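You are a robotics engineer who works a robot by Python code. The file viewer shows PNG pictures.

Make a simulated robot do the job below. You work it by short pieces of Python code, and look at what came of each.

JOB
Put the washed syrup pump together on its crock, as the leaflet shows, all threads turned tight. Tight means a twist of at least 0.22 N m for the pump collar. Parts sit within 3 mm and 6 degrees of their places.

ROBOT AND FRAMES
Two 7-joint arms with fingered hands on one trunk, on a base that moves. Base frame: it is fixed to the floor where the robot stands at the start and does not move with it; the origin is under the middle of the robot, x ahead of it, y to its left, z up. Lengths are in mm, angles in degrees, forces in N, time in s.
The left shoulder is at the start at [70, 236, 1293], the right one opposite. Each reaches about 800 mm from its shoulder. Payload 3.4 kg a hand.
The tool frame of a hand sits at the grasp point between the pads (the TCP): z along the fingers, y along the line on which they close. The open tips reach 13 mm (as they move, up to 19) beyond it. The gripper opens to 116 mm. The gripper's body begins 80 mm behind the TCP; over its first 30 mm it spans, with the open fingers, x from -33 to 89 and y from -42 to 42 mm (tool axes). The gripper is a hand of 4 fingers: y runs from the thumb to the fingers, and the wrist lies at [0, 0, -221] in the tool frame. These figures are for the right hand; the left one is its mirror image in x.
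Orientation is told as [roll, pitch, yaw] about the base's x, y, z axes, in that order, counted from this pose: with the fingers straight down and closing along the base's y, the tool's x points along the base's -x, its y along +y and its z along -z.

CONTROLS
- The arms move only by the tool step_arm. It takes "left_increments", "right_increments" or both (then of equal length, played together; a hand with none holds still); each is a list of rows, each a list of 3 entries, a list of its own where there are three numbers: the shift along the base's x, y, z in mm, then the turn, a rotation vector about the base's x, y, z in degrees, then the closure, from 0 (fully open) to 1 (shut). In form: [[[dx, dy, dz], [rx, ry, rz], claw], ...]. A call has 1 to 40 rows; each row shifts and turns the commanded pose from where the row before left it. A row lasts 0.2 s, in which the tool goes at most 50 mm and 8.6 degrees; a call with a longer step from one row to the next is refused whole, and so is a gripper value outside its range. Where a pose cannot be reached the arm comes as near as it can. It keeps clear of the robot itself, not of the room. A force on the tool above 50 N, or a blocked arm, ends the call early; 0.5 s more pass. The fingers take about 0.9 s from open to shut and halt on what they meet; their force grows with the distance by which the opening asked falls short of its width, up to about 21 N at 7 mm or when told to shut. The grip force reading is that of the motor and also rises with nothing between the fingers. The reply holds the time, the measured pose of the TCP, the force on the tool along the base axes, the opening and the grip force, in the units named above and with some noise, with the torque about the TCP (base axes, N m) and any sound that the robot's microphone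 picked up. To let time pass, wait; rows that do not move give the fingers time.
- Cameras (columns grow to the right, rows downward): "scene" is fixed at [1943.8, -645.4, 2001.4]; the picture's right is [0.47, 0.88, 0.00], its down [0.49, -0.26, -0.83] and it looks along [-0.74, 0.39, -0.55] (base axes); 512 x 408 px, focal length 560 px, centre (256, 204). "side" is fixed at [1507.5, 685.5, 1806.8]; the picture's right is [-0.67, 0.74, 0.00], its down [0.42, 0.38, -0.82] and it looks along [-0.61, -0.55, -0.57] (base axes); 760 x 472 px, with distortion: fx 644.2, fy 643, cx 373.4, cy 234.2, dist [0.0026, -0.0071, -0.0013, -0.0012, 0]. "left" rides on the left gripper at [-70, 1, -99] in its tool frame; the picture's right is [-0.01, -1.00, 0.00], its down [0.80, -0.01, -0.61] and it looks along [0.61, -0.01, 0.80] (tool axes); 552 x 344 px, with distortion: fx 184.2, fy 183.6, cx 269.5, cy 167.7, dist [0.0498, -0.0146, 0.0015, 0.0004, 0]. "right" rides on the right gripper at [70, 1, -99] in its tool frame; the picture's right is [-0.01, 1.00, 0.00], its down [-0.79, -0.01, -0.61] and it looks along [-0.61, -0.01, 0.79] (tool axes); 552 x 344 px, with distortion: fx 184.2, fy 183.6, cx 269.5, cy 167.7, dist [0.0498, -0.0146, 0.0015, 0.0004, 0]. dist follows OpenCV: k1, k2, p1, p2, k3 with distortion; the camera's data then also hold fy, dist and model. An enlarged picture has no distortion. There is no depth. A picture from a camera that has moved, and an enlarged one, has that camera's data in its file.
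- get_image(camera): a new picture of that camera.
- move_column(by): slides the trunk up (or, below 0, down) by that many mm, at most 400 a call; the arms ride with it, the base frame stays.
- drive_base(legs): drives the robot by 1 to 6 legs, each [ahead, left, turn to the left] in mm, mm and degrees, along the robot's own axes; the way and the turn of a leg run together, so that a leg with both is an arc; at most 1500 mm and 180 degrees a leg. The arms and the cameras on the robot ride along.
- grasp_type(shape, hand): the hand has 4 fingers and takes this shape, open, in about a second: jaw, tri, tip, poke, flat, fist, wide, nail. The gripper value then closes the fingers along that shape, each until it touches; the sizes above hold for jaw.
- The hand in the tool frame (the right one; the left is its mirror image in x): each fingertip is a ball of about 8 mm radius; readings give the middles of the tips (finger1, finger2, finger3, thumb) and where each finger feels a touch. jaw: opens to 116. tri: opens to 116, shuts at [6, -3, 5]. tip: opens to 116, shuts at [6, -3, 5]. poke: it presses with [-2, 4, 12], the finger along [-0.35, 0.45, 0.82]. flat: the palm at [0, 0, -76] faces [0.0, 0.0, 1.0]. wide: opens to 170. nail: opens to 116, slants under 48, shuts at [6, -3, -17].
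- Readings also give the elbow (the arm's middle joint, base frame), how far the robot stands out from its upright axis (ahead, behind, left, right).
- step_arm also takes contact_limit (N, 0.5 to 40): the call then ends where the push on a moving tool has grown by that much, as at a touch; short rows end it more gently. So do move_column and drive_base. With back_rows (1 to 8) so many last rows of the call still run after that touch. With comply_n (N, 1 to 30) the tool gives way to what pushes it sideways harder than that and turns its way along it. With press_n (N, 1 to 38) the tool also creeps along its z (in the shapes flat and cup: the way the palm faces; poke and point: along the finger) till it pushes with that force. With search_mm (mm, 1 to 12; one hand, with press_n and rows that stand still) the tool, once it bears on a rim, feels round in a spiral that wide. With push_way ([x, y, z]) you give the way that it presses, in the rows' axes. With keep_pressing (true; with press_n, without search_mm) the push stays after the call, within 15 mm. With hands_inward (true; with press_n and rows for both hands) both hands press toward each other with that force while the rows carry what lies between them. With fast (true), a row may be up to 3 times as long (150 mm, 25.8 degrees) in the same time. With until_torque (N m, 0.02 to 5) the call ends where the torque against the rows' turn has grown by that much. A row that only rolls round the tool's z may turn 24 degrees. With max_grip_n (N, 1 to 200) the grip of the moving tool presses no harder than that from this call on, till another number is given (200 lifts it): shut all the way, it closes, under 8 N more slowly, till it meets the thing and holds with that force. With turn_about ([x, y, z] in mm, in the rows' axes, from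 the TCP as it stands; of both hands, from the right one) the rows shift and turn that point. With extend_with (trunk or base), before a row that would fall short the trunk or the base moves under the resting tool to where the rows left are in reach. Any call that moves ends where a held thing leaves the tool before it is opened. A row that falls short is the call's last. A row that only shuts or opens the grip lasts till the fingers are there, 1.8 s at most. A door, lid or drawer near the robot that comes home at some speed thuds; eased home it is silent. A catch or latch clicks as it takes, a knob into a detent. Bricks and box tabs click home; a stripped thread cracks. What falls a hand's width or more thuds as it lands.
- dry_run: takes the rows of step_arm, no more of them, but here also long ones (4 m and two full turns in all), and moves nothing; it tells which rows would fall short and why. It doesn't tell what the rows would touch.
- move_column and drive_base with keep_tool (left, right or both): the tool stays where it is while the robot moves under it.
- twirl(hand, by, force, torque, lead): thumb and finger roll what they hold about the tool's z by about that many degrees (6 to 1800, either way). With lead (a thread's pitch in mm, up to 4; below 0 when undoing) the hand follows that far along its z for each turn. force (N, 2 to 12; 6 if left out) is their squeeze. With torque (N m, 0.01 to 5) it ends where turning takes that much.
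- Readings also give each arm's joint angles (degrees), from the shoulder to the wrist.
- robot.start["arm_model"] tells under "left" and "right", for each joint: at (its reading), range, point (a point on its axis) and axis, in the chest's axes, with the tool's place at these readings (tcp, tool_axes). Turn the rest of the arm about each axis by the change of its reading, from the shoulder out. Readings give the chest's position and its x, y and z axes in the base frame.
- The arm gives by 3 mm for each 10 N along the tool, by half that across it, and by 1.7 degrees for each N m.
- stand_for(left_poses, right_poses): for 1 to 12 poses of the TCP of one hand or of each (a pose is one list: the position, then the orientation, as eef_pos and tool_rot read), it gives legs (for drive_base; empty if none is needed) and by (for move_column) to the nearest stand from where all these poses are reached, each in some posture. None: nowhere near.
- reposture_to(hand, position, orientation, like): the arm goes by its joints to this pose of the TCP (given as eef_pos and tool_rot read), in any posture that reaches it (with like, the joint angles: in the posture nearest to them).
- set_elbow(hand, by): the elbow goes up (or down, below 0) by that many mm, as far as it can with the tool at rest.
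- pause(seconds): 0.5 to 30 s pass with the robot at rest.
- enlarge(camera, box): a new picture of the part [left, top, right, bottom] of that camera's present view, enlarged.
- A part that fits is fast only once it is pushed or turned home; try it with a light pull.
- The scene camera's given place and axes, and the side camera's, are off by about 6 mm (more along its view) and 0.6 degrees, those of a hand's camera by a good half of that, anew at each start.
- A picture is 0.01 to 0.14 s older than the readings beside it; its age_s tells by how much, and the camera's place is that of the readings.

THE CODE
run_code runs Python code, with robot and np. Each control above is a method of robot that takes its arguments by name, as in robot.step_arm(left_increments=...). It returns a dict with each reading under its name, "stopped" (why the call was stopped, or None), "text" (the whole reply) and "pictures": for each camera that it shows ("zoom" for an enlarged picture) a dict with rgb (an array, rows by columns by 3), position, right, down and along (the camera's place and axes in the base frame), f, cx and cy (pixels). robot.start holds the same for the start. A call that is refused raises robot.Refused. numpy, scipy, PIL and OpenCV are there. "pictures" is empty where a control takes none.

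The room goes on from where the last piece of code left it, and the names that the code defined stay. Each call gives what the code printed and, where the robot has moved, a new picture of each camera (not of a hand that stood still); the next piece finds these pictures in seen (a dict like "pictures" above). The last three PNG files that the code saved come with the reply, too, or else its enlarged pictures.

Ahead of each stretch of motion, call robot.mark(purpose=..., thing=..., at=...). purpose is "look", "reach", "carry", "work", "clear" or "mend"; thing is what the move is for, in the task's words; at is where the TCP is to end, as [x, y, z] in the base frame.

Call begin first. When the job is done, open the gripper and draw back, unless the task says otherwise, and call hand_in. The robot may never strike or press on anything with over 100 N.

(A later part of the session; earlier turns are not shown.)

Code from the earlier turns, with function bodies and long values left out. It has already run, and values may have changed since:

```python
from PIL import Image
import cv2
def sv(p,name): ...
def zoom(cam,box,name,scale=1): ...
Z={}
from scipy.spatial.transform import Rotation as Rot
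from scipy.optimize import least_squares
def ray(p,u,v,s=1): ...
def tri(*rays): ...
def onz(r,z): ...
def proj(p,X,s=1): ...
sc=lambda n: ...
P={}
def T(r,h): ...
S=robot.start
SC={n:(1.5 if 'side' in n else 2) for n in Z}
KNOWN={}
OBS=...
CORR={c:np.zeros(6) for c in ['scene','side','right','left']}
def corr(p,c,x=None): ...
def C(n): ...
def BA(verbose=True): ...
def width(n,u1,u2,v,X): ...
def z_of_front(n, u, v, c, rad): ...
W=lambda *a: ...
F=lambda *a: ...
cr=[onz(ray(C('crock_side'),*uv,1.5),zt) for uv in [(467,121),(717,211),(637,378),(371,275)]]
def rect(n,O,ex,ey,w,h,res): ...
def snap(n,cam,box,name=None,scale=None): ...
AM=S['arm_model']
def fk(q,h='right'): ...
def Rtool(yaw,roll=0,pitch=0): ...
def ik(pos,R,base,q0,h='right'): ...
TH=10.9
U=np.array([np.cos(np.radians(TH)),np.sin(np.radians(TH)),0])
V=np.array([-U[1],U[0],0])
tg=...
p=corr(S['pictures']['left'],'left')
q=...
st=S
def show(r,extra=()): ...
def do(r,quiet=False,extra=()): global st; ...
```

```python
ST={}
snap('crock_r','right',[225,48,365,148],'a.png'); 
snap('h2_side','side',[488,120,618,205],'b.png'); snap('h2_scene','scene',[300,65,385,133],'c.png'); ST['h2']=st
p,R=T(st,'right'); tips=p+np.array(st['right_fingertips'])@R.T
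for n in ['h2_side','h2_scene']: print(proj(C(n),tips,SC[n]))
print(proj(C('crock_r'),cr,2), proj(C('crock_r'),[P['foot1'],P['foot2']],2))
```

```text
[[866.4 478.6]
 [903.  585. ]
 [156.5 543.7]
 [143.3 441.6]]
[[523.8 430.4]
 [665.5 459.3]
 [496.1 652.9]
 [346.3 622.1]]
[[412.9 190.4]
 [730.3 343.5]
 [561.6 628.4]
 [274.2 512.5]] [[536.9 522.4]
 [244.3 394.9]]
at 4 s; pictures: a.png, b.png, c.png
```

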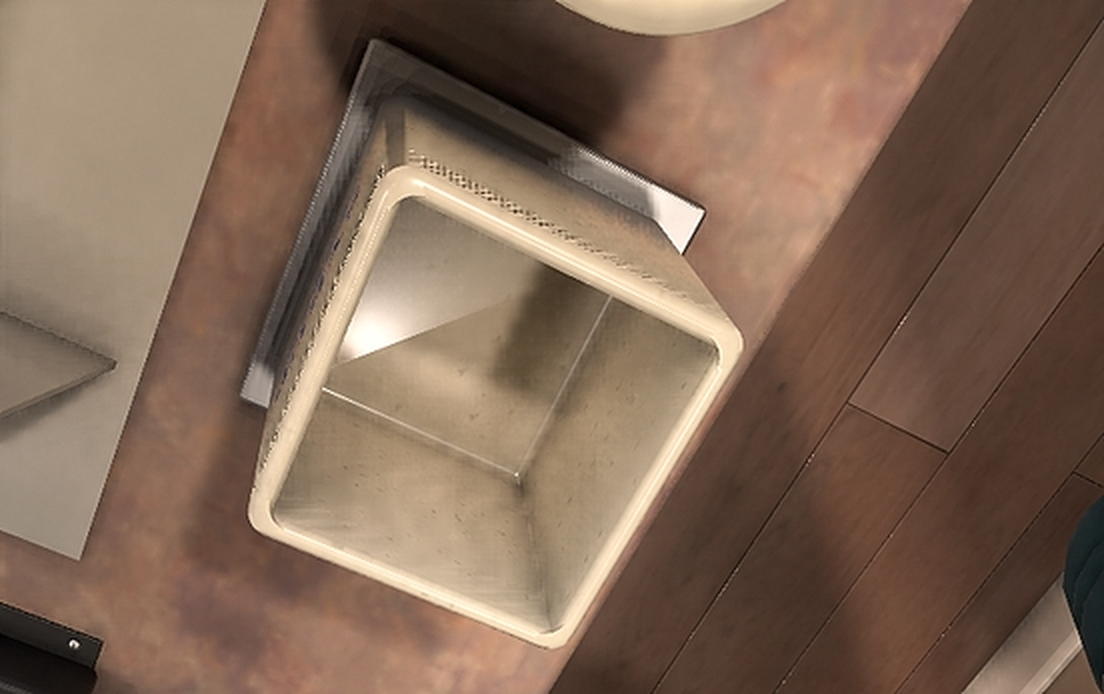

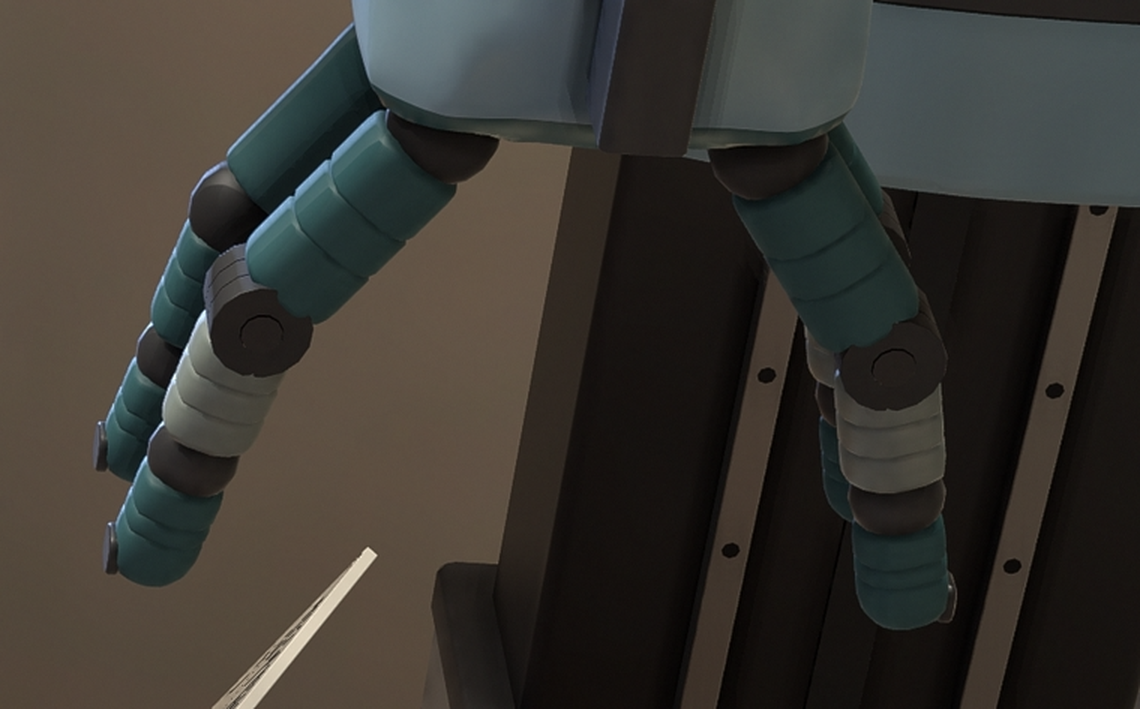

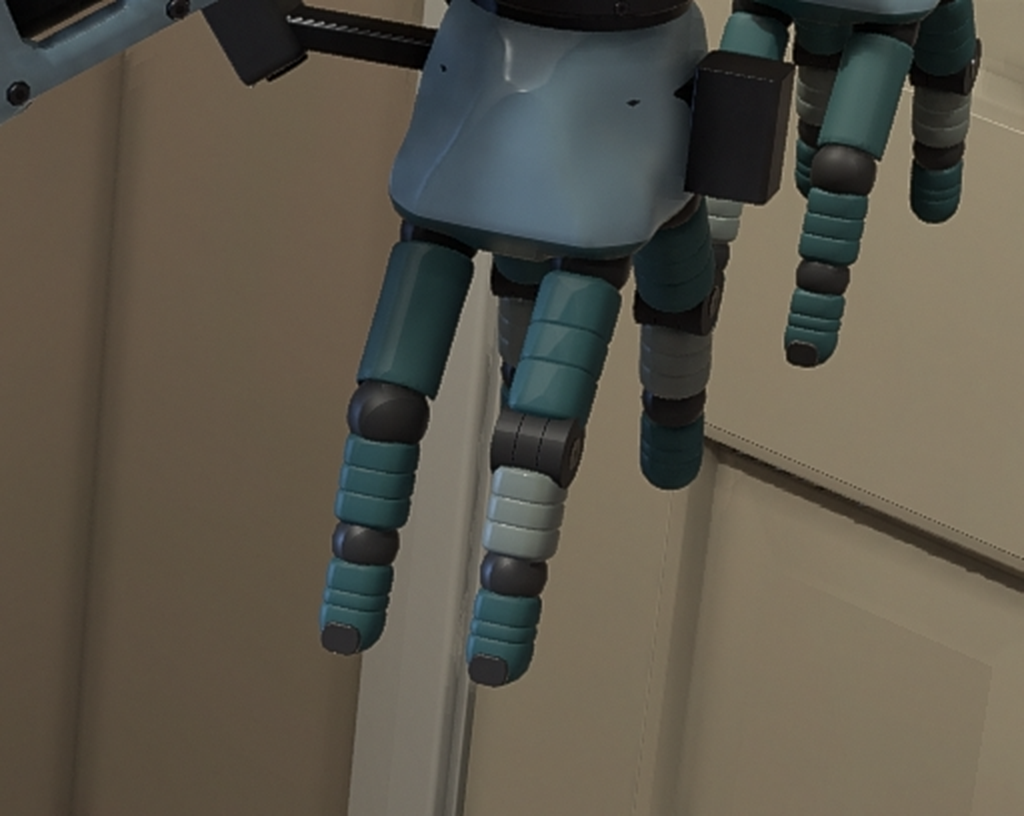

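```python
for i,uv in [(1,(902,586)),(2,(159,544))]: OBS.append(('h2_side','h2t%d'%i,*uv,4))
for i,uv in [(1,(670,460)),(2,(501,655)),(3,(352,623))]: OBS.append(('h2_scene','h2t%d'%i,*uv,4))
for i in (1,2,3): KNOWN['h2t%d'%i]=(tips[i],1.0)
OBS+=[('crock_r','foot2',242,397,3),('crock_r','foot3',705,207,3),('crock_side','foot3',706,443,3),('crock_r','lbase',80,558,2),('crock_side','lbase',82,668,3),('crock_r','crockIn1',723,346,4),('crock_r','crockIn2',552,636,4),('crock_r','crockIn0',405,191,4),('crock_side','crockIn0',467,121,4),('crock_r','crockIn3',269,520,4),('crock_side','crockIn3',371,275,4)]
BA(False); print({c:np.round(v,2).tolist() for c,v in CORR.items()}); print(P['neck'],np.mean([P['crockIn%d'%i] for i in range(4)],0))
def cur():
    return T(st,'right')
def claw_of(gap): return float(np.clip(1-gap/116,0,1))
CL=0.0
def plan(wps,R1=None,claw=None,vmax=42,acc=14,n_min=2,claw_span=(0.1,0.9),rot_span=(0.0,0.9),blend=45,p0=None,R0=None):
    a,b=cur(); p0=a if p0 is None else np.array(p0,float); R0=b if R0 is None else R0
    pts=[p0]+[np.array(w,float) for w in wps]
    # polyline with rounded corners
    poly=[pts[0]]
    for i in range(1,len(pts)-1):
        A,B,Cc=pts[i-1],pts[i],pts[i+1]; la,lc=np.linalg.norm(A-B),np.linalg.norm(Cc-B)
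        bl=blend[i-1] if isinstance(blend,(list,tuple)) else blend
        ra=min(bl,la*.5); rc=min(bl,lc*.5); s0=B+(A-B)/la*ra; s1=B+(Cc-B)/lc*rc
        for t in np.linspace(0,1,15): poly.append((1-t)**2*s0+2*t*(1-t)*B+t*t*s1)
    poly.append(pts[-1]); poly=np.array(poly); s=np.concatenate([[0],np.cumsum(np.linalg.norm(np.diff(poly,axis=0),axis=1)+1e-9)]); L=s[-1]
    R1=R0 if R1 is None else R1; rv=Rot.from_matrix(R1@R0.T).as_rotvec(degrees=True)
    n=max(n_min,2)
    while True:
        w=np.array([min(vmax,acc*(i+.7),acc*(n-i-.3)) for i in range(n)])
        fr=np.concatenate([[0],np.cumsum(w)/w.sum()])
        g=np.clip((fr-rot_span[0])/(rot_span[1]-rot_span[0]),0,1)
        if w.sum()>=L and np.max(np.diff(g))*np.linalg.norm(rv)<8.3: break
        n+=1
    X=np.stack([np.interp(fr*L,s,poly[:,k]) for k in range(3)],1)
    c1=CL if claw is None else claw; cc=CL+(c1-CL)*np.clip((fr-claw_span[0])/(claw_span[1]-claw_span[0]),0,1)
    return [[(X[i+1]-X[i]).tolist(),(rv*(g[i+1]-g[i])).tolist(),float(np.clip(cc[i+1],0,1))] for i in range(n)]
def run(rows,quiet=False,**kw):
    global CL
    r=robot.step_arm(right_increments=rows,**kw); CL=rows[-1][2]; return do(r,quiet)
def dry(rows): print(len(rows),robot.dry_run(right_increments=rows)['text'])
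nk=P['neck']
rows=plan([[790,90,1230],[nk[0],nk[1],1090],[nk[0],nk[1],1000]],Rtool(TH),claw_of(72),blend=70); dry(rows)
robot.mark(purpose='reach',thing='lid',at=[nk[0],nk[1],949])
run(rows); print(st['right_joint angles'],st['chest position'])
snap('lid_r','right',[130,20,410,200],'a.png')
```

```text
{'scene': [-1.04, -0.76, 13.71, 0.0, 0.41, -0.75], 'side': [0.09, 2.42, -0.19, 0.05, 0.22, 0.18], 'right': [1.13, 0.16, 8.23, -0.11, -0.29, 0.32], 'left': [1.57, 1.85, 0.13, -0.03, 0.03, 0.02]}
[811.7   4.4 954.6] [ 742.7  383.3 1048.9]
15 every row is in reach
right fingertips at the last pose, as now bent (base frame): [[780.0, 62.0, 996.0], [817.0, 70.0, 996.0], [842.0, -60.0, 996.0], [804.0, -67.0, 996.0]]
stopped: None
   time: 8.2
   right_eef_pos: [809.5, 2.0, 999.8]
   right_tool_rot: [0.0, 0.0, 11.1]
   right_contact_force: [-0.7, -0.3, 0.0]
   right_moment: [0.0, -0.05, 0.01]
   right_finger_gap: 72.1
   right_grasp_force: 0.1
   right_fingertips: [[19.1, 43.5, 4.3], [-19.0, 44.2, 4.2], [-18.9, -43.8, 4.2], [18.2, -44.0, 5.5]]
   right joints allow a turn about the tool's z of: [230.0, -100.0]
[77.2, 79.9, -97.0, 78.7, 91.6, -70.1, -67.0] [150.1, 188.8, 1344.9]
at 8 s; pictures: scene, right, left, side, a.png
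```

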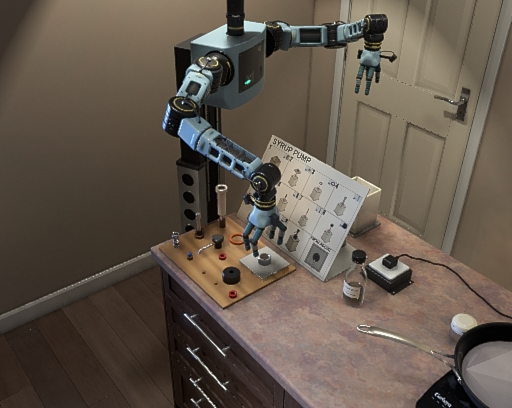

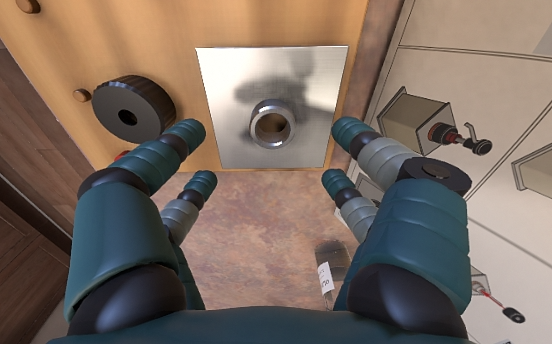

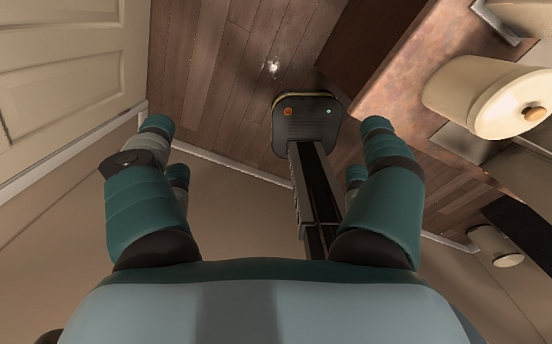

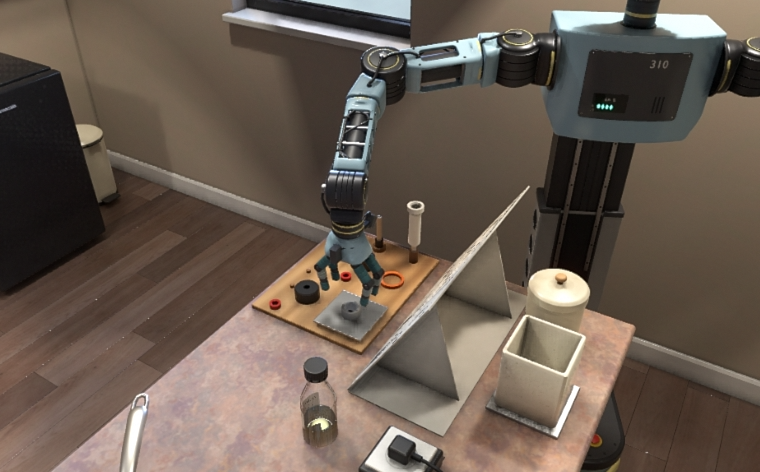

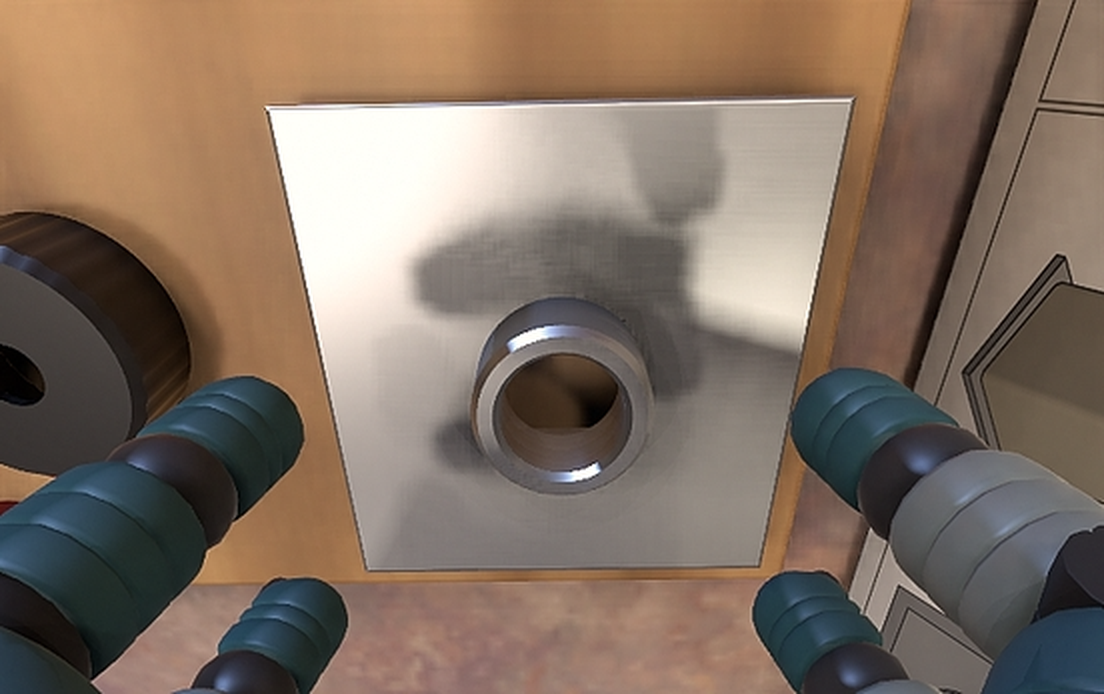

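```python
p,R=cur(); tips=p+np.array(st['right_fingertips'])@R.T
print(proj(C('lid_r'),[P[k] for k in['lidA','lidB','lidC','lidD','neck']],2)); print(proj(C('lid_r'),tips,2)); print(proj(Z['lid_r'],tips,2))
snap('h3_side','side',[295,255,415,330]); snap('h3_scene','scene',[222,215,307,283])
def circ(c,r,n=48): a=np.linspace(0,2*np.pi,n+1); return np.array(c,float)+np.stack([r*np.cos(a),r*np.sin(a),0*a],1)
def overlay(n,name,lines=(),balls=(),crop=None,up=1):
    s=SC[n]*up; im=np.array(Image.fromarray(Z[n]['rgb']).resize((int(Z[n]['rgb'].shape[1]*s),int(Z[n]['rgb'].shape[0]*s)),Image.LANCZOS)); p=C(n)
    for L in lines:
        uv=proj(p,L,s); cv2.polylines(im,[np.round(uv*16).astype(np.int32)],False,(0,255,0),1,cv2.LINE_AA,4)
    for c,r in balls:
        d=np.array(c)-p['position']; D=np.linalg.norm(d); d=d/D; e1=np.cross(d,[0.1,0.2,1]); e1/=np.linalg.norm(e1); e2=np.cross(d,e1); a=np.linspace(0,2*np.pi,40)[:,None]
        uv=proj(p,np.array(c)+r/np.sqrt(1-(r/D)**2)*(np.cos(a)*e1+np.sin(a)*e2),s); cv2.polylines(im,[np.round(uv*16).astype(np.int32)],False,(255,255,0),1,cv2.LINE_AA,4)
    Image.fromarray(im).save(name)
L=[[P['lid'+k] for k in 'ABCDA'],circ(P['neck'],14.7)]
for n,f in [('lid_r','a.png'),('h3_side','b.png'),('h3_scene','c.png')]: overlay(n,f,L,[(t,8) for t in tips])
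```

```text
[[274.2 106.2]
 [858.8  96.4]
 [764.1 564. ]
 [372.  568.9]
 [567.3 418.5]]
[[856.2 401.7]
 [809.3 602.2]
 [315.7 608.4]
 [262.3 414.2]]
[[838.  418. ]
 [795.6 603.5]
 [331.7 606.9]
 [286.9 425.5]]
at 8 s; pictures: a.png, b.png, c.png
```

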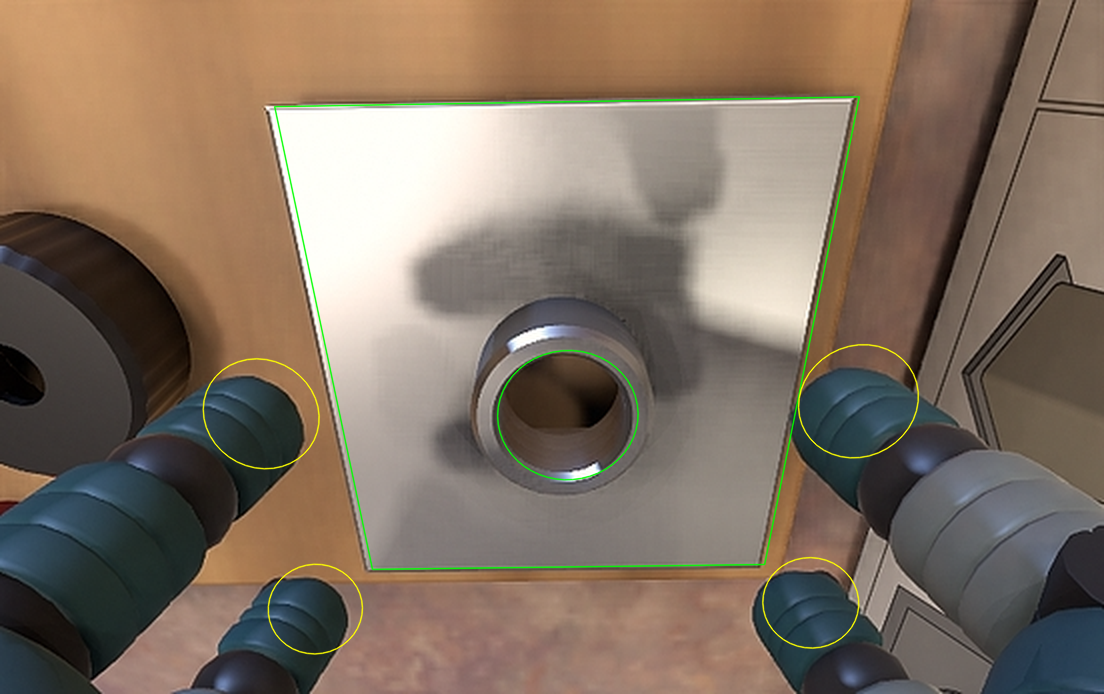

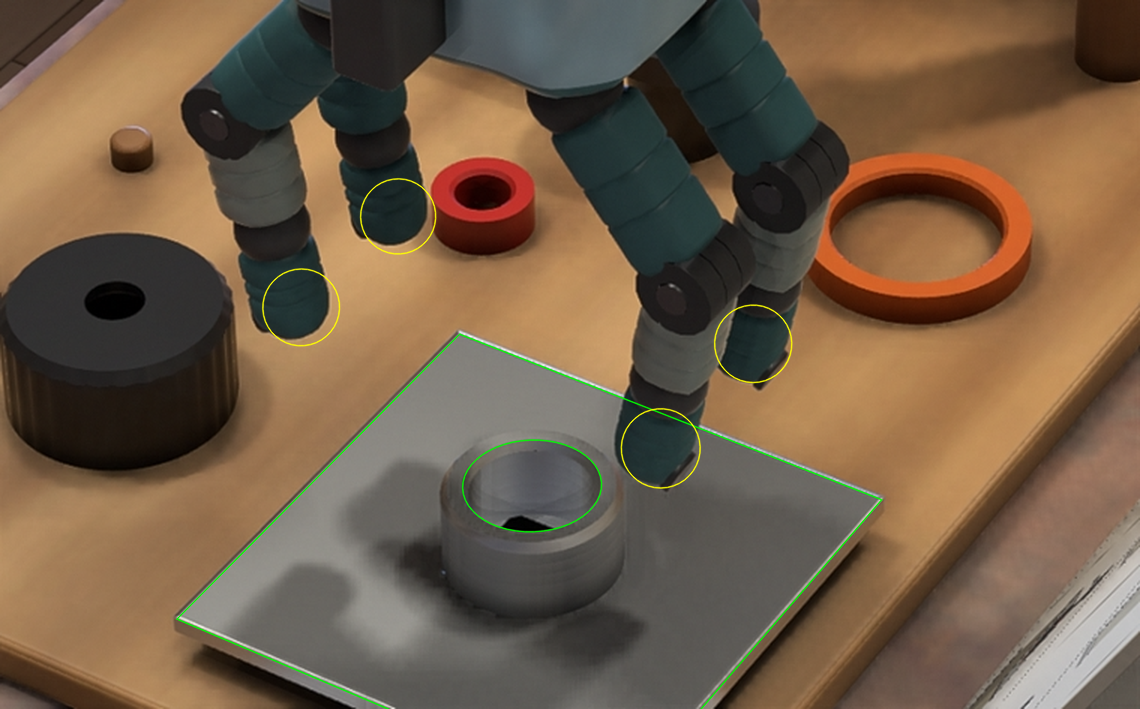

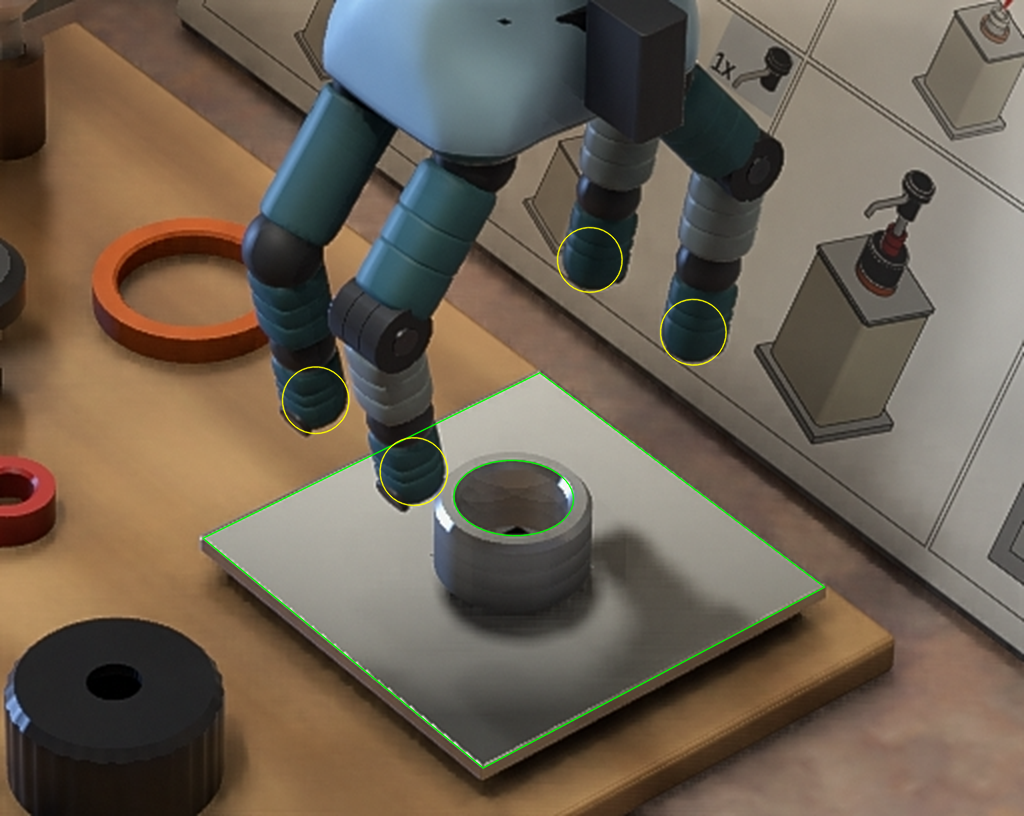

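```python
for k,uv in zip(['lidA','lidB','lidC','lidD','neck'],[(267,108),(854,99),(761,567),(367,571),(562,420)]): OBS.append(('lid_r',k,*uv,2.5))
for i,(a,b,c) in enumerate(zip([(847,422),(799,617),(301,619),(249,428)],[(752,339),(655,444),(291,301),(390,208)],[(593,258),(694,328),(412,470),(314,398)])):
    k='h3t%d'%i; KNOWN[k]=(tips[i],0.5); OBS+=[('lid_r',k,*a,4),('h3_side',k,*b,3),('h3_scene',k,*c,3)]
BA(True)
for n,f in [('lid_r','a.png')]: overlay(n,f,[[P['lid'+k] for k in 'ABCDA'],circ(P['neck'],14.7)],[(t,8) for t in tips])
```

```text
scene [-0.37, 1.12, 15.09, 0.05, 0.38, -0.74]
side [-0.93, 3.97, 1.16, 0.09, 0.3, 0.09]
right [3.34, -2.16, 8.7, -0.2, -0.45, 0.26]
left [1.27, 2.0, 0.47, -0.03, 0.02, 0.02]
ball [ 683.3 -180.3  937.5] 
boardA [533.9  18.5 919.8] 
boardB [ 585.5 -243.   919.9] 
collar [ 823.2 -110.2  948.6] 
crockIn0 [ 702.3  327.4 1047. ] 
crockIn1 [ 684.9  421.9 1047.2] 
crockIn2 [ 780.1  439.4 1048.3] 
crockIn3 [ 798.3  345.2 1048.3] 
cyl_top [ 577.   -22.6 1070.6] 
foot1 [793.  457.8 917.1] 
foot2 [816.4 333.2 915.9] 
foot3 [666.3 433.8 916.5] 
gasket [665.7 -10.5 929.2] 
h2t1 [ 679.6  382.8 1314.8] [ 0.5 -0.3 -0.3]
h2t2 [ 756.2  276.5 1315.2] [ 0.2  0.2 -0.5]
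h2t3 [ 725.7  254.3 1315.3] [ 0.3  0.2 -0.3]
h3t0 [782.5  41.4 995.8] [0.2 0.4 0.3]
h3t1 [819.7  49.  995.8] [ 0.1 -0.   0.2]
h3t2 [836.5 -37.8 995.7] [ 0.1 -0.5  0.1]
h3t3 [800.1 -44.9 994.5] [-0.  -0.2  0.2]
head_top [669.1 -81.3 958.3] 
lbase [914.  312.6 912.1] 
leafBL [536.1  50.6 912.3] 
leafBR [947.2 125.2 914.7] 
leafTL [ 509.5  196.1 1174.5] 
leafTR [ 921.5  271.1 1175.4] 
left0 [ 495.9  299.1 1174.4] [-0.3  0.3  0.2]
left1 [ 458.2  299.1 1174.4] [-0.1  0.5 -0.4]
left2 [ 457.7  167.9 1174. ] [-0.9  0.3  0. ]
left3 [ 496.5  167.3 1174.4] [-0.2  0.1  0.6]
lidA [767.3 -58.8 932.9] 
lidB [747.   48.1 933. ] 
lidC [854.1  69.1 932.9] 
lidD [874.7 -38.1 932.9] 
neck [810.5   4.9 953.3] 
peg1 [ 821.5 -158.8  927.5] 
peg2 [ 763.2 -170.2  927.4] 
pist_top [ 593.7 -111.  1011.2] 
red1 [724.6 -92.1 931.2] 
red2 [ 888.2 -137.3  931.2] 
right0 [ 506.1 -152.3 1265.1] [-0.1 -0.2 -1.7]
right1 [ 543.9 -151.4 1265.6] [ 0.1  0.2 -0.9]
right2 [ 544.5 -282.8 1266. ] [-0.1  0.4 -0.8]
right3 [ 507.3 -282.9 1266. ] [ 0.4  0.7 -0.6]
spout_tip [ 682.8 -149.9  928.9] 
spring_top [ 609.7 -194.2  971.4]
at 8 s; pictures: a.png
```

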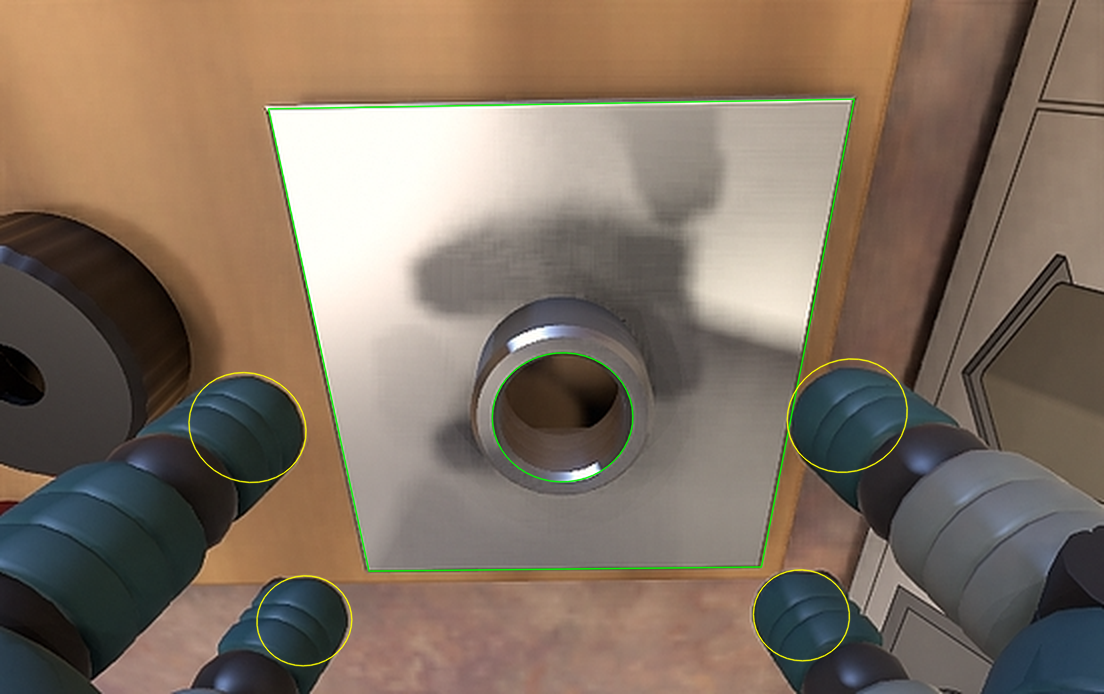

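```python
lc=np.mean([P['lid'+k] for k in 'ABCD'],0); print(lc)
robot.mark(purpose='reach',thing='lid',at=[lc[0],lc[1],948])
run(plan([[lc[0],lc[1],948]],Rtool(11.0),claw_of(42),vmax=20,acc=8))
Z0=[0,0,0]
run([[Z0,Z0,1.0]],max_grip_n=20)
snap('g_r','right',[130,20,410,200],'a.png')
```

```text
[810.8   5.1 932.9]
stopped: None
   time: 9.7
   right_eef_pos: [811.4, 4.8, 949.7]
   right_tool_rot: [0.0, 0.0, 11.1]
   right_contact_force: [-0.1, -0.2, 0.4]
   right_moment: [0.02, -0.02, -0.02]
   right_finger_gap: 40.8
   right_grasp_force: 0.1
   right_fingertips: [[19.3, 27.7, 3.6], [-19.6, 28.1, 3.8], [-19.5, -27.9, 4.7], [18.7, -27.6, 4.3]]
   right joints allow a turn about the tool's z of: [240.0, -100.0]
stopped: None
   time: 11.3
   right_eef_pos: [811.3, 5.1, 949.5]
   right_tool_rot: [0.0, 0.0, 11.1]
   right_contact_force: [0.0, -0.5, 0.7]
   right_mean force: [-0.02, -0.06, 0.04]
   right_moment: [-0.01, 0.0, 0.02]
   right_finger_gap: 19.1
   right_grasp_force: 13.6
   right_fingertips: [[18.9, 16.1, 3.5], [-18.3, 16.0, 3.8], [-18.7, -16.8, 4.5], [20.3, -16.2, 4.1]]
   right_touch: [[14.5, 13.2, 4.4], [-13.9, 13.2, 4.4], [-13.6, -13.4, 3.7], [14.9, -11.6, 4.1]]
   right joints allow a turn about the tool's z of: [240.0, -100.0]
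at 11 s; pictures: scene, right, side, a.png
```

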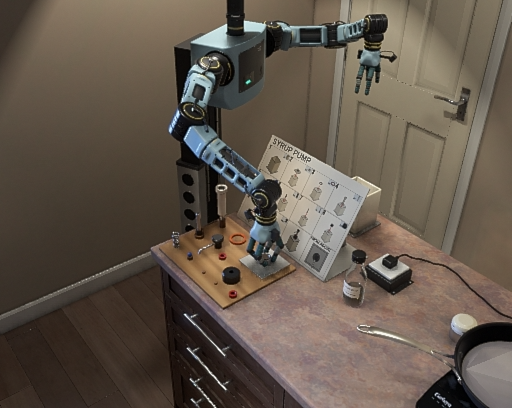

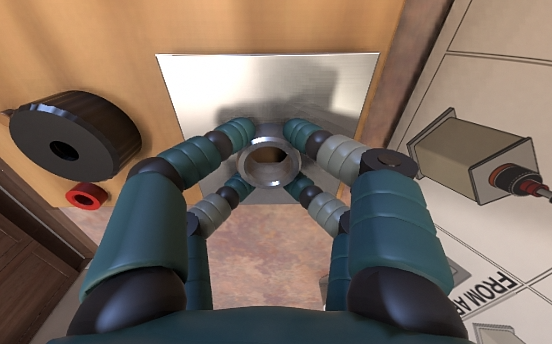

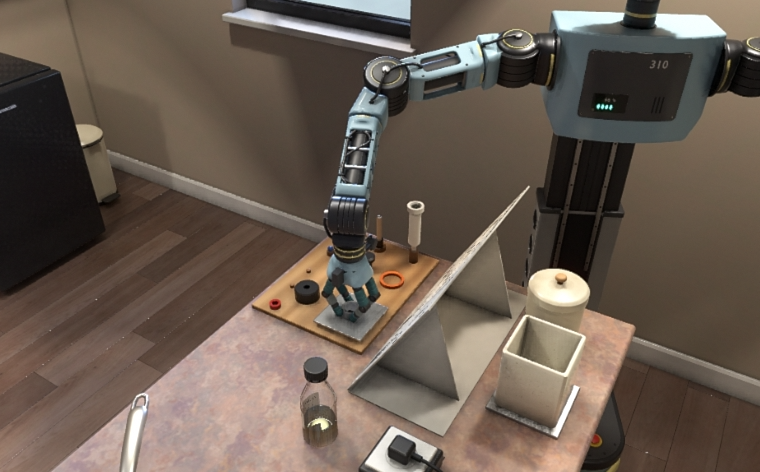

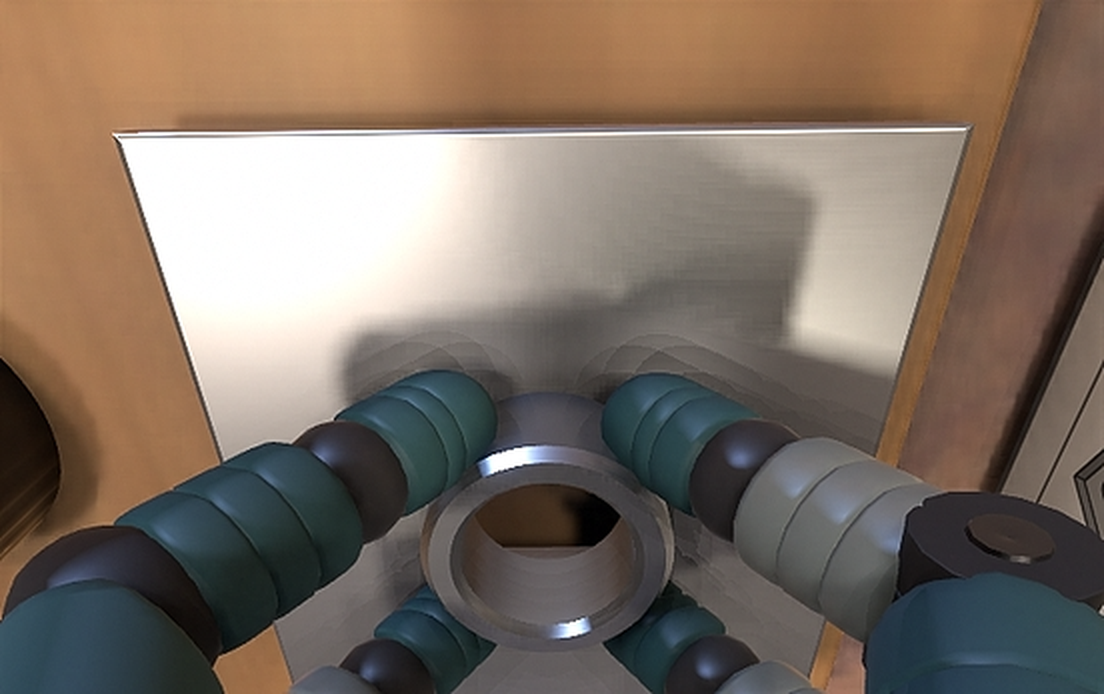

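```python
def uvz(u,v,z): return u*U+v*V+np.array([0,0,z])
def UV(p): return np.array([np.dot(p,U),np.dot(p,V),p[2]])
def clear(rows,rad,depth):
    # least distance of the held thing's lowest rim and the hand from the leaflet (in the v-z section)
    p=cur()[0]; A=UV(P['leafBL'])[1:]; B=UV(P['leafTL'])[1:]; m=1e9
    for r in rows:
        for t in np.linspace(0,1,5):
            q=UV(p+t*np.array(r[0]))[1:]
            for dv in np.linspace(-rad,rad,7):
                x=q+[dv,-depth]; s=np.clip((x-A)@(B-A)/((B-A)@(B-A)),0,1); m=min(m,np.linalg.norm(x-A-s*(B-A)))
        p=p+r[0]
    return round(m,1)
def carry(to,ztop,lift,R1=None,claw=None,**kw):
    p=cur()[0]; a=UV(p); b=UV(np.array(to,float)); um=a[0]+(b[0]-a[0])*.55
    return plan([uvz(a[0],a[1],a[2]+lift),uvz(um,10,ztop),uvz(b[0],b[1],max(ztop,b[2]+25)),to],R1,claw,blend=[35,70,60],**kw)
CR=np.mean([P['crockIn%d'%i] for i in range(4)],0); print(CR,UV(CR))
rows=carry([CR[0],CR[1],1089],1240,90); dry(rows); print(clear(rows,56,29))
robot.mark(purpose='carry',thing='lid',at=[CR[0],CR[1],1068])
run(rows); print(st['right_joint angles'])
snap('l2_r','right',[130,10,410,190],'a.png'); snap('l2_side','side',[485,285,615,375],'b.png'); snap('l2_scene','scene',[320,150,405,218],'c.png')
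```

```text
[ 741.4  383.5 1047.7] [ 800.5  236.4 1047.7]
19 every row is in reach
right fingertips at the last pose, as now bent (base frame): [[720.0, 395.0, 1085.0], [758.0, 402.0, 1085.0], [764.0, 371.0, 1085.0], [725.0, 364.0, 1084.0]]
28.9
stopped: stopped in row 7 (right hand): the held thing left the tool; the commanded pose is now the measured one
   time: 13.0
   right_eef_pos: [805.7, 37.7, 1083.9]
   right_tool_rot: [0.0, -0.3, 10.7]
   right_contact_force: [0.2, -0.7, -1.0]
   right_moment: [0.0, 0.09, 0.04]
   right_finger_gap: 4.7
   right_grasp_force: 0.0
   right_fingertips: [[19.7, 8.9, 4.0], [-18.6, 9.2, 4.4], [-19.1, -8.9, 4.4], [18.2, -10.2, 4.1]]
   right joints allow a turn about the tool's z of: [230.0, -110.0]
   stopped in row 7 (right hand): the held thing left the tool; the commanded pose is now the measured one
[80.9, 80.8, -86.3, 85.9, 88.7, -84.2, -60.0]
at 13 s; pictures: scene, right, side, a.png, b.png, c.png
```

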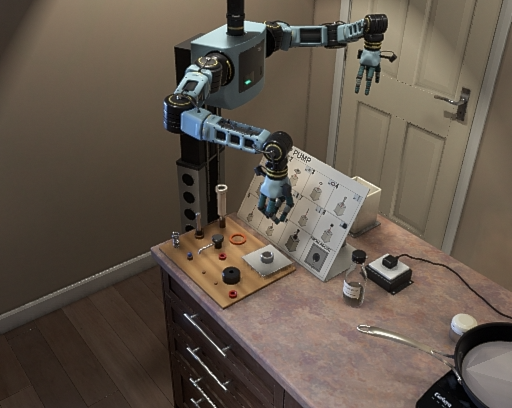

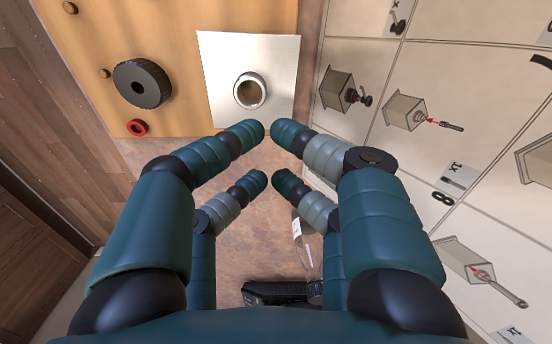

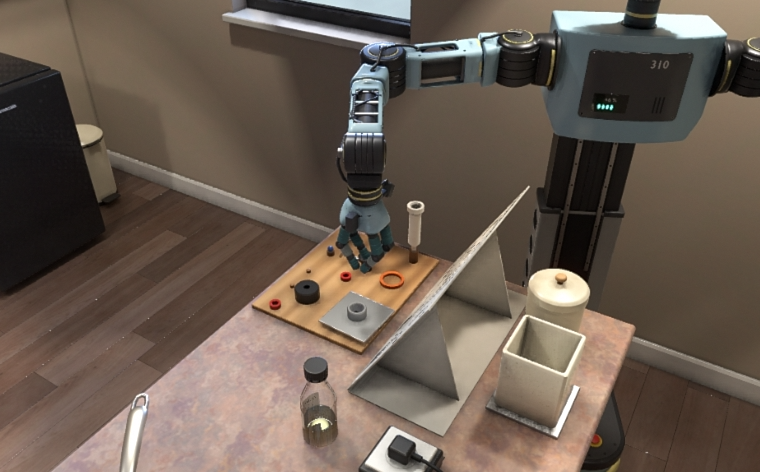

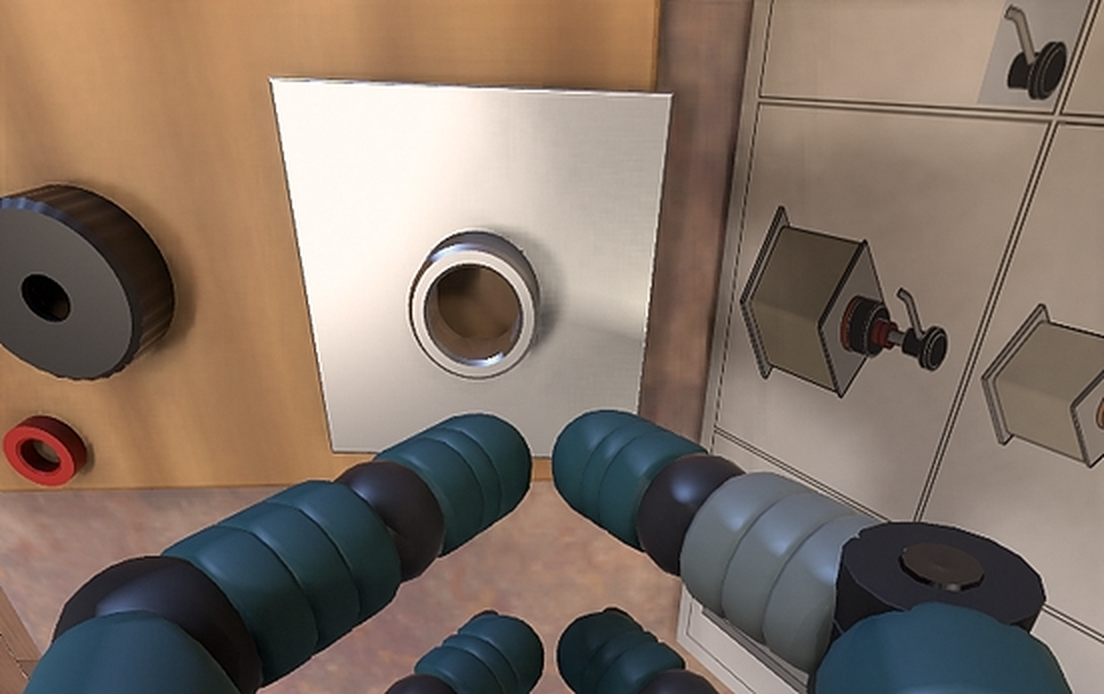

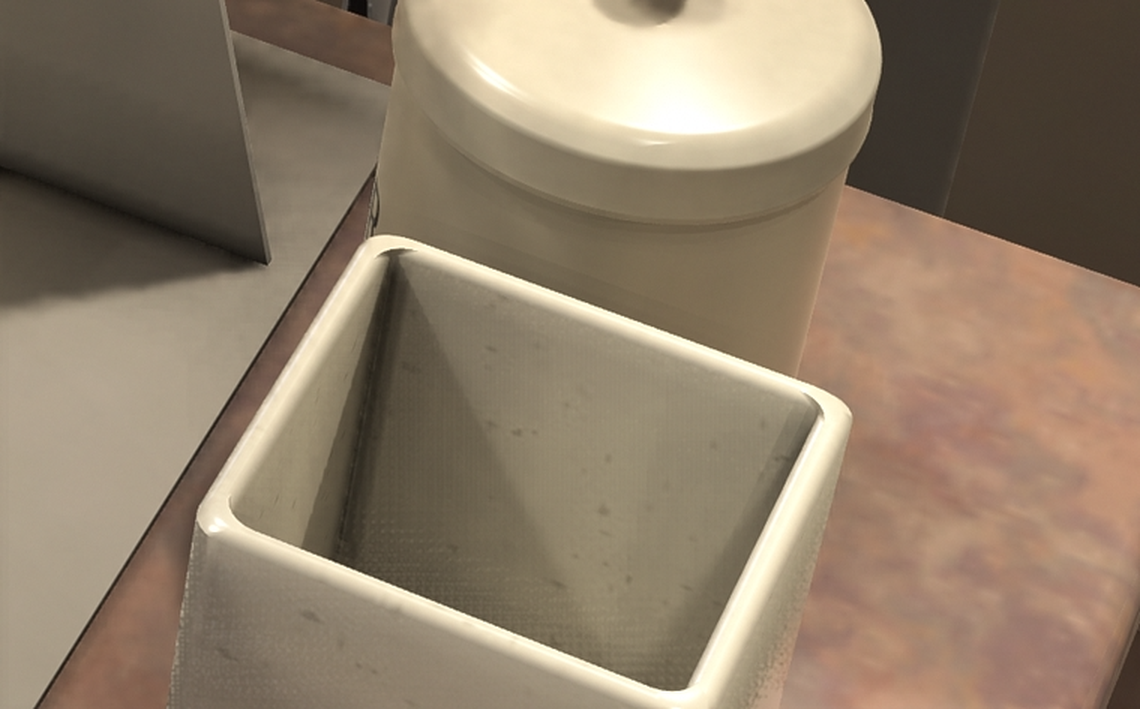

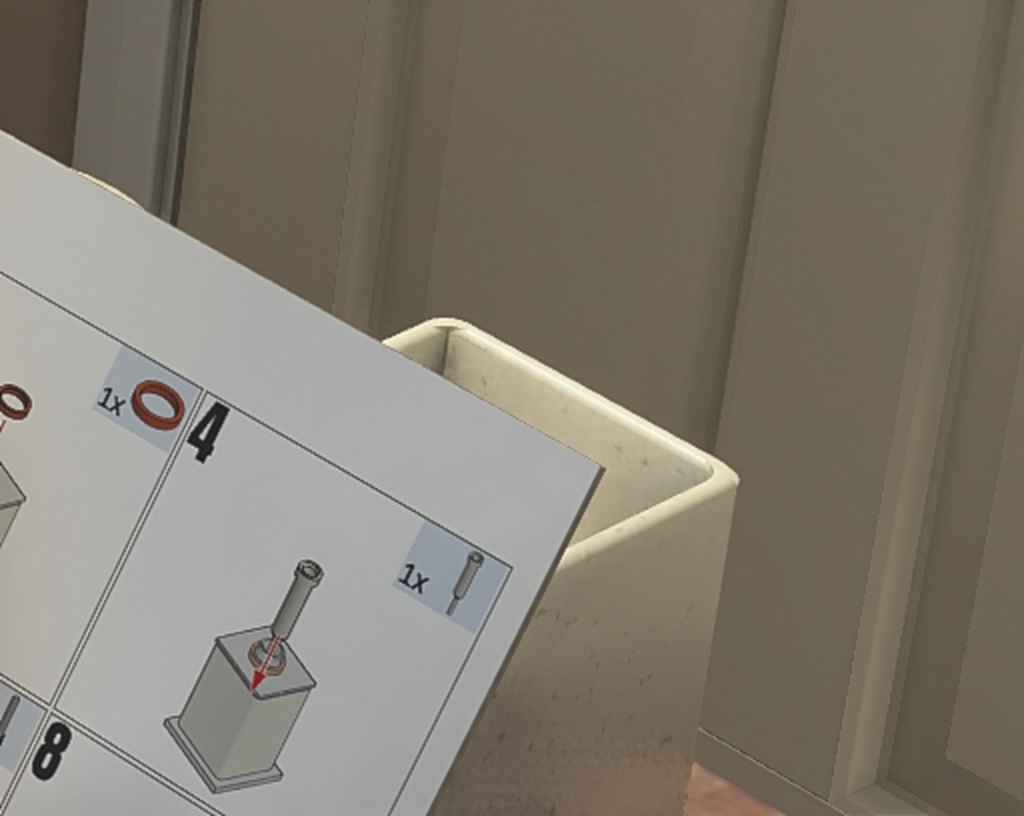

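```python
c=[onz(ray(C('l2_r'),*uv,2),932.9) for uv in [(270,79),(673,94),(332,452)]]
print(c,np.linalg.norm(c[1]-c[0]),np.linalg.norm(c[2]-c[0]),np.degrees(np.arctan2(*(c[2]-c[0])[[1,0]])),np.degrees(np.arctan2(*(c[1]-c[0])[[1,0]]))-90,(c[1]+c[2])/2, onz(ray(C('l2_r'),473,316,2),953.3))
lc=(c[1]+c[2])/2
robot.mark(purpose='mend',thing='lid',at=[lc[0],lc[1],947])
do(robot.grasp_type(shape='tri',hand='right')); CL=0.0
snap('l3_side','side',[295,265,415,340],'b.png')
```

```text
[array([759.4, -45.9, 932.9]), array([744.4,  62.1, 932.9]), array([867.6, -31.2, 932.9])] 108.97511616980974 109.23129031684209 7.729017684084703 7.884502356285267 [806.   15.4 932.9] [805.6  15.5 953.3]
stopped: None
   time: 13.9
   right_eef_pos: [806.3, 36.3, 1082.0]
   right_tool_rot: [0.0, -0.3, 10.7]
   right_contact_force: [0.1, -0.3, -0.4]
   right_moment: [0.0, -0.02, 0.01]
   right_finger_gap: 115.7
   right_grasp_force: 0.0
   right_fingertips: [[19.7, 62.6, 6.2], [-18.8, 61.8, 6.5], [-19.2, -61.8, 5.9], [18.3, -61.5, 6.9]]
at 14 s; pictures: scene, right, side, b.png
```

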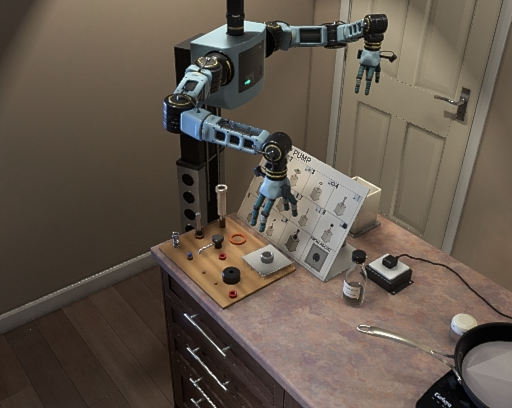

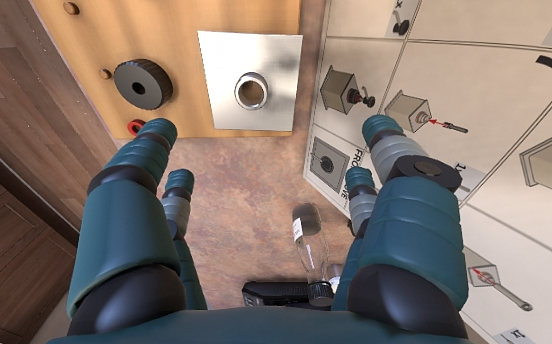

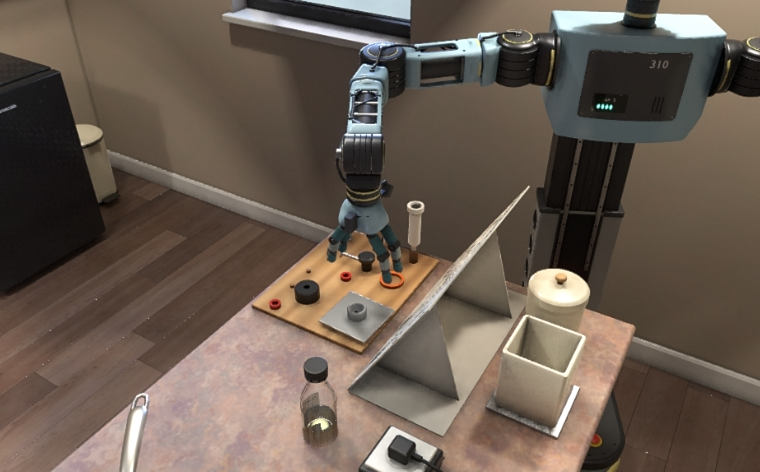

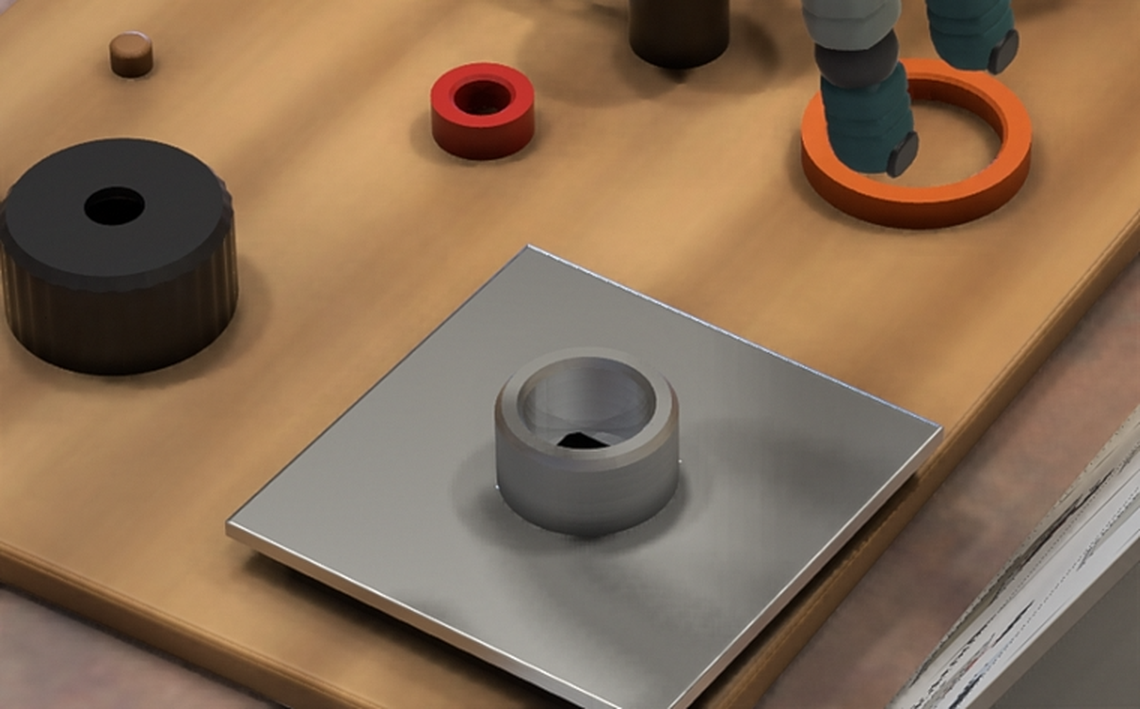

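```python
run(plan([[lc[0],lc[1],975]],Rtool(7.8),claw_of(62),vmax=35,acc=12,claw_span=(0,.7)))
snap('l4_r','right',[130,20,410,220],'a.png'); snap('l4_side','side',[295,255,415,330],'b.png')
```

```text
stopped: None
   time: 15.8
   right_eef_pos: [806.8, 15.7, 974.8]
   right_tool_rot: [-0.1, -0.3, 7.8]
   right_contact_force: [-0.3, -0.2, 0.5]
   right_moment: [-0.02, -0.01, 0.01]
   right_finger_gap: 60.2
   right_grasp_force: 0.2
   right_fingertips: [[19.2, 38.0, 4.9], [-19.5, 38.6, 4.5], [-19.2, -39.6, 4.3], [18.0, -38.9, 4.3]]
   right joints allow a turn about the tool's z of: [230.0, -110.0]
at 16 s; pictures: scene, right, side, a.png, b.png
```

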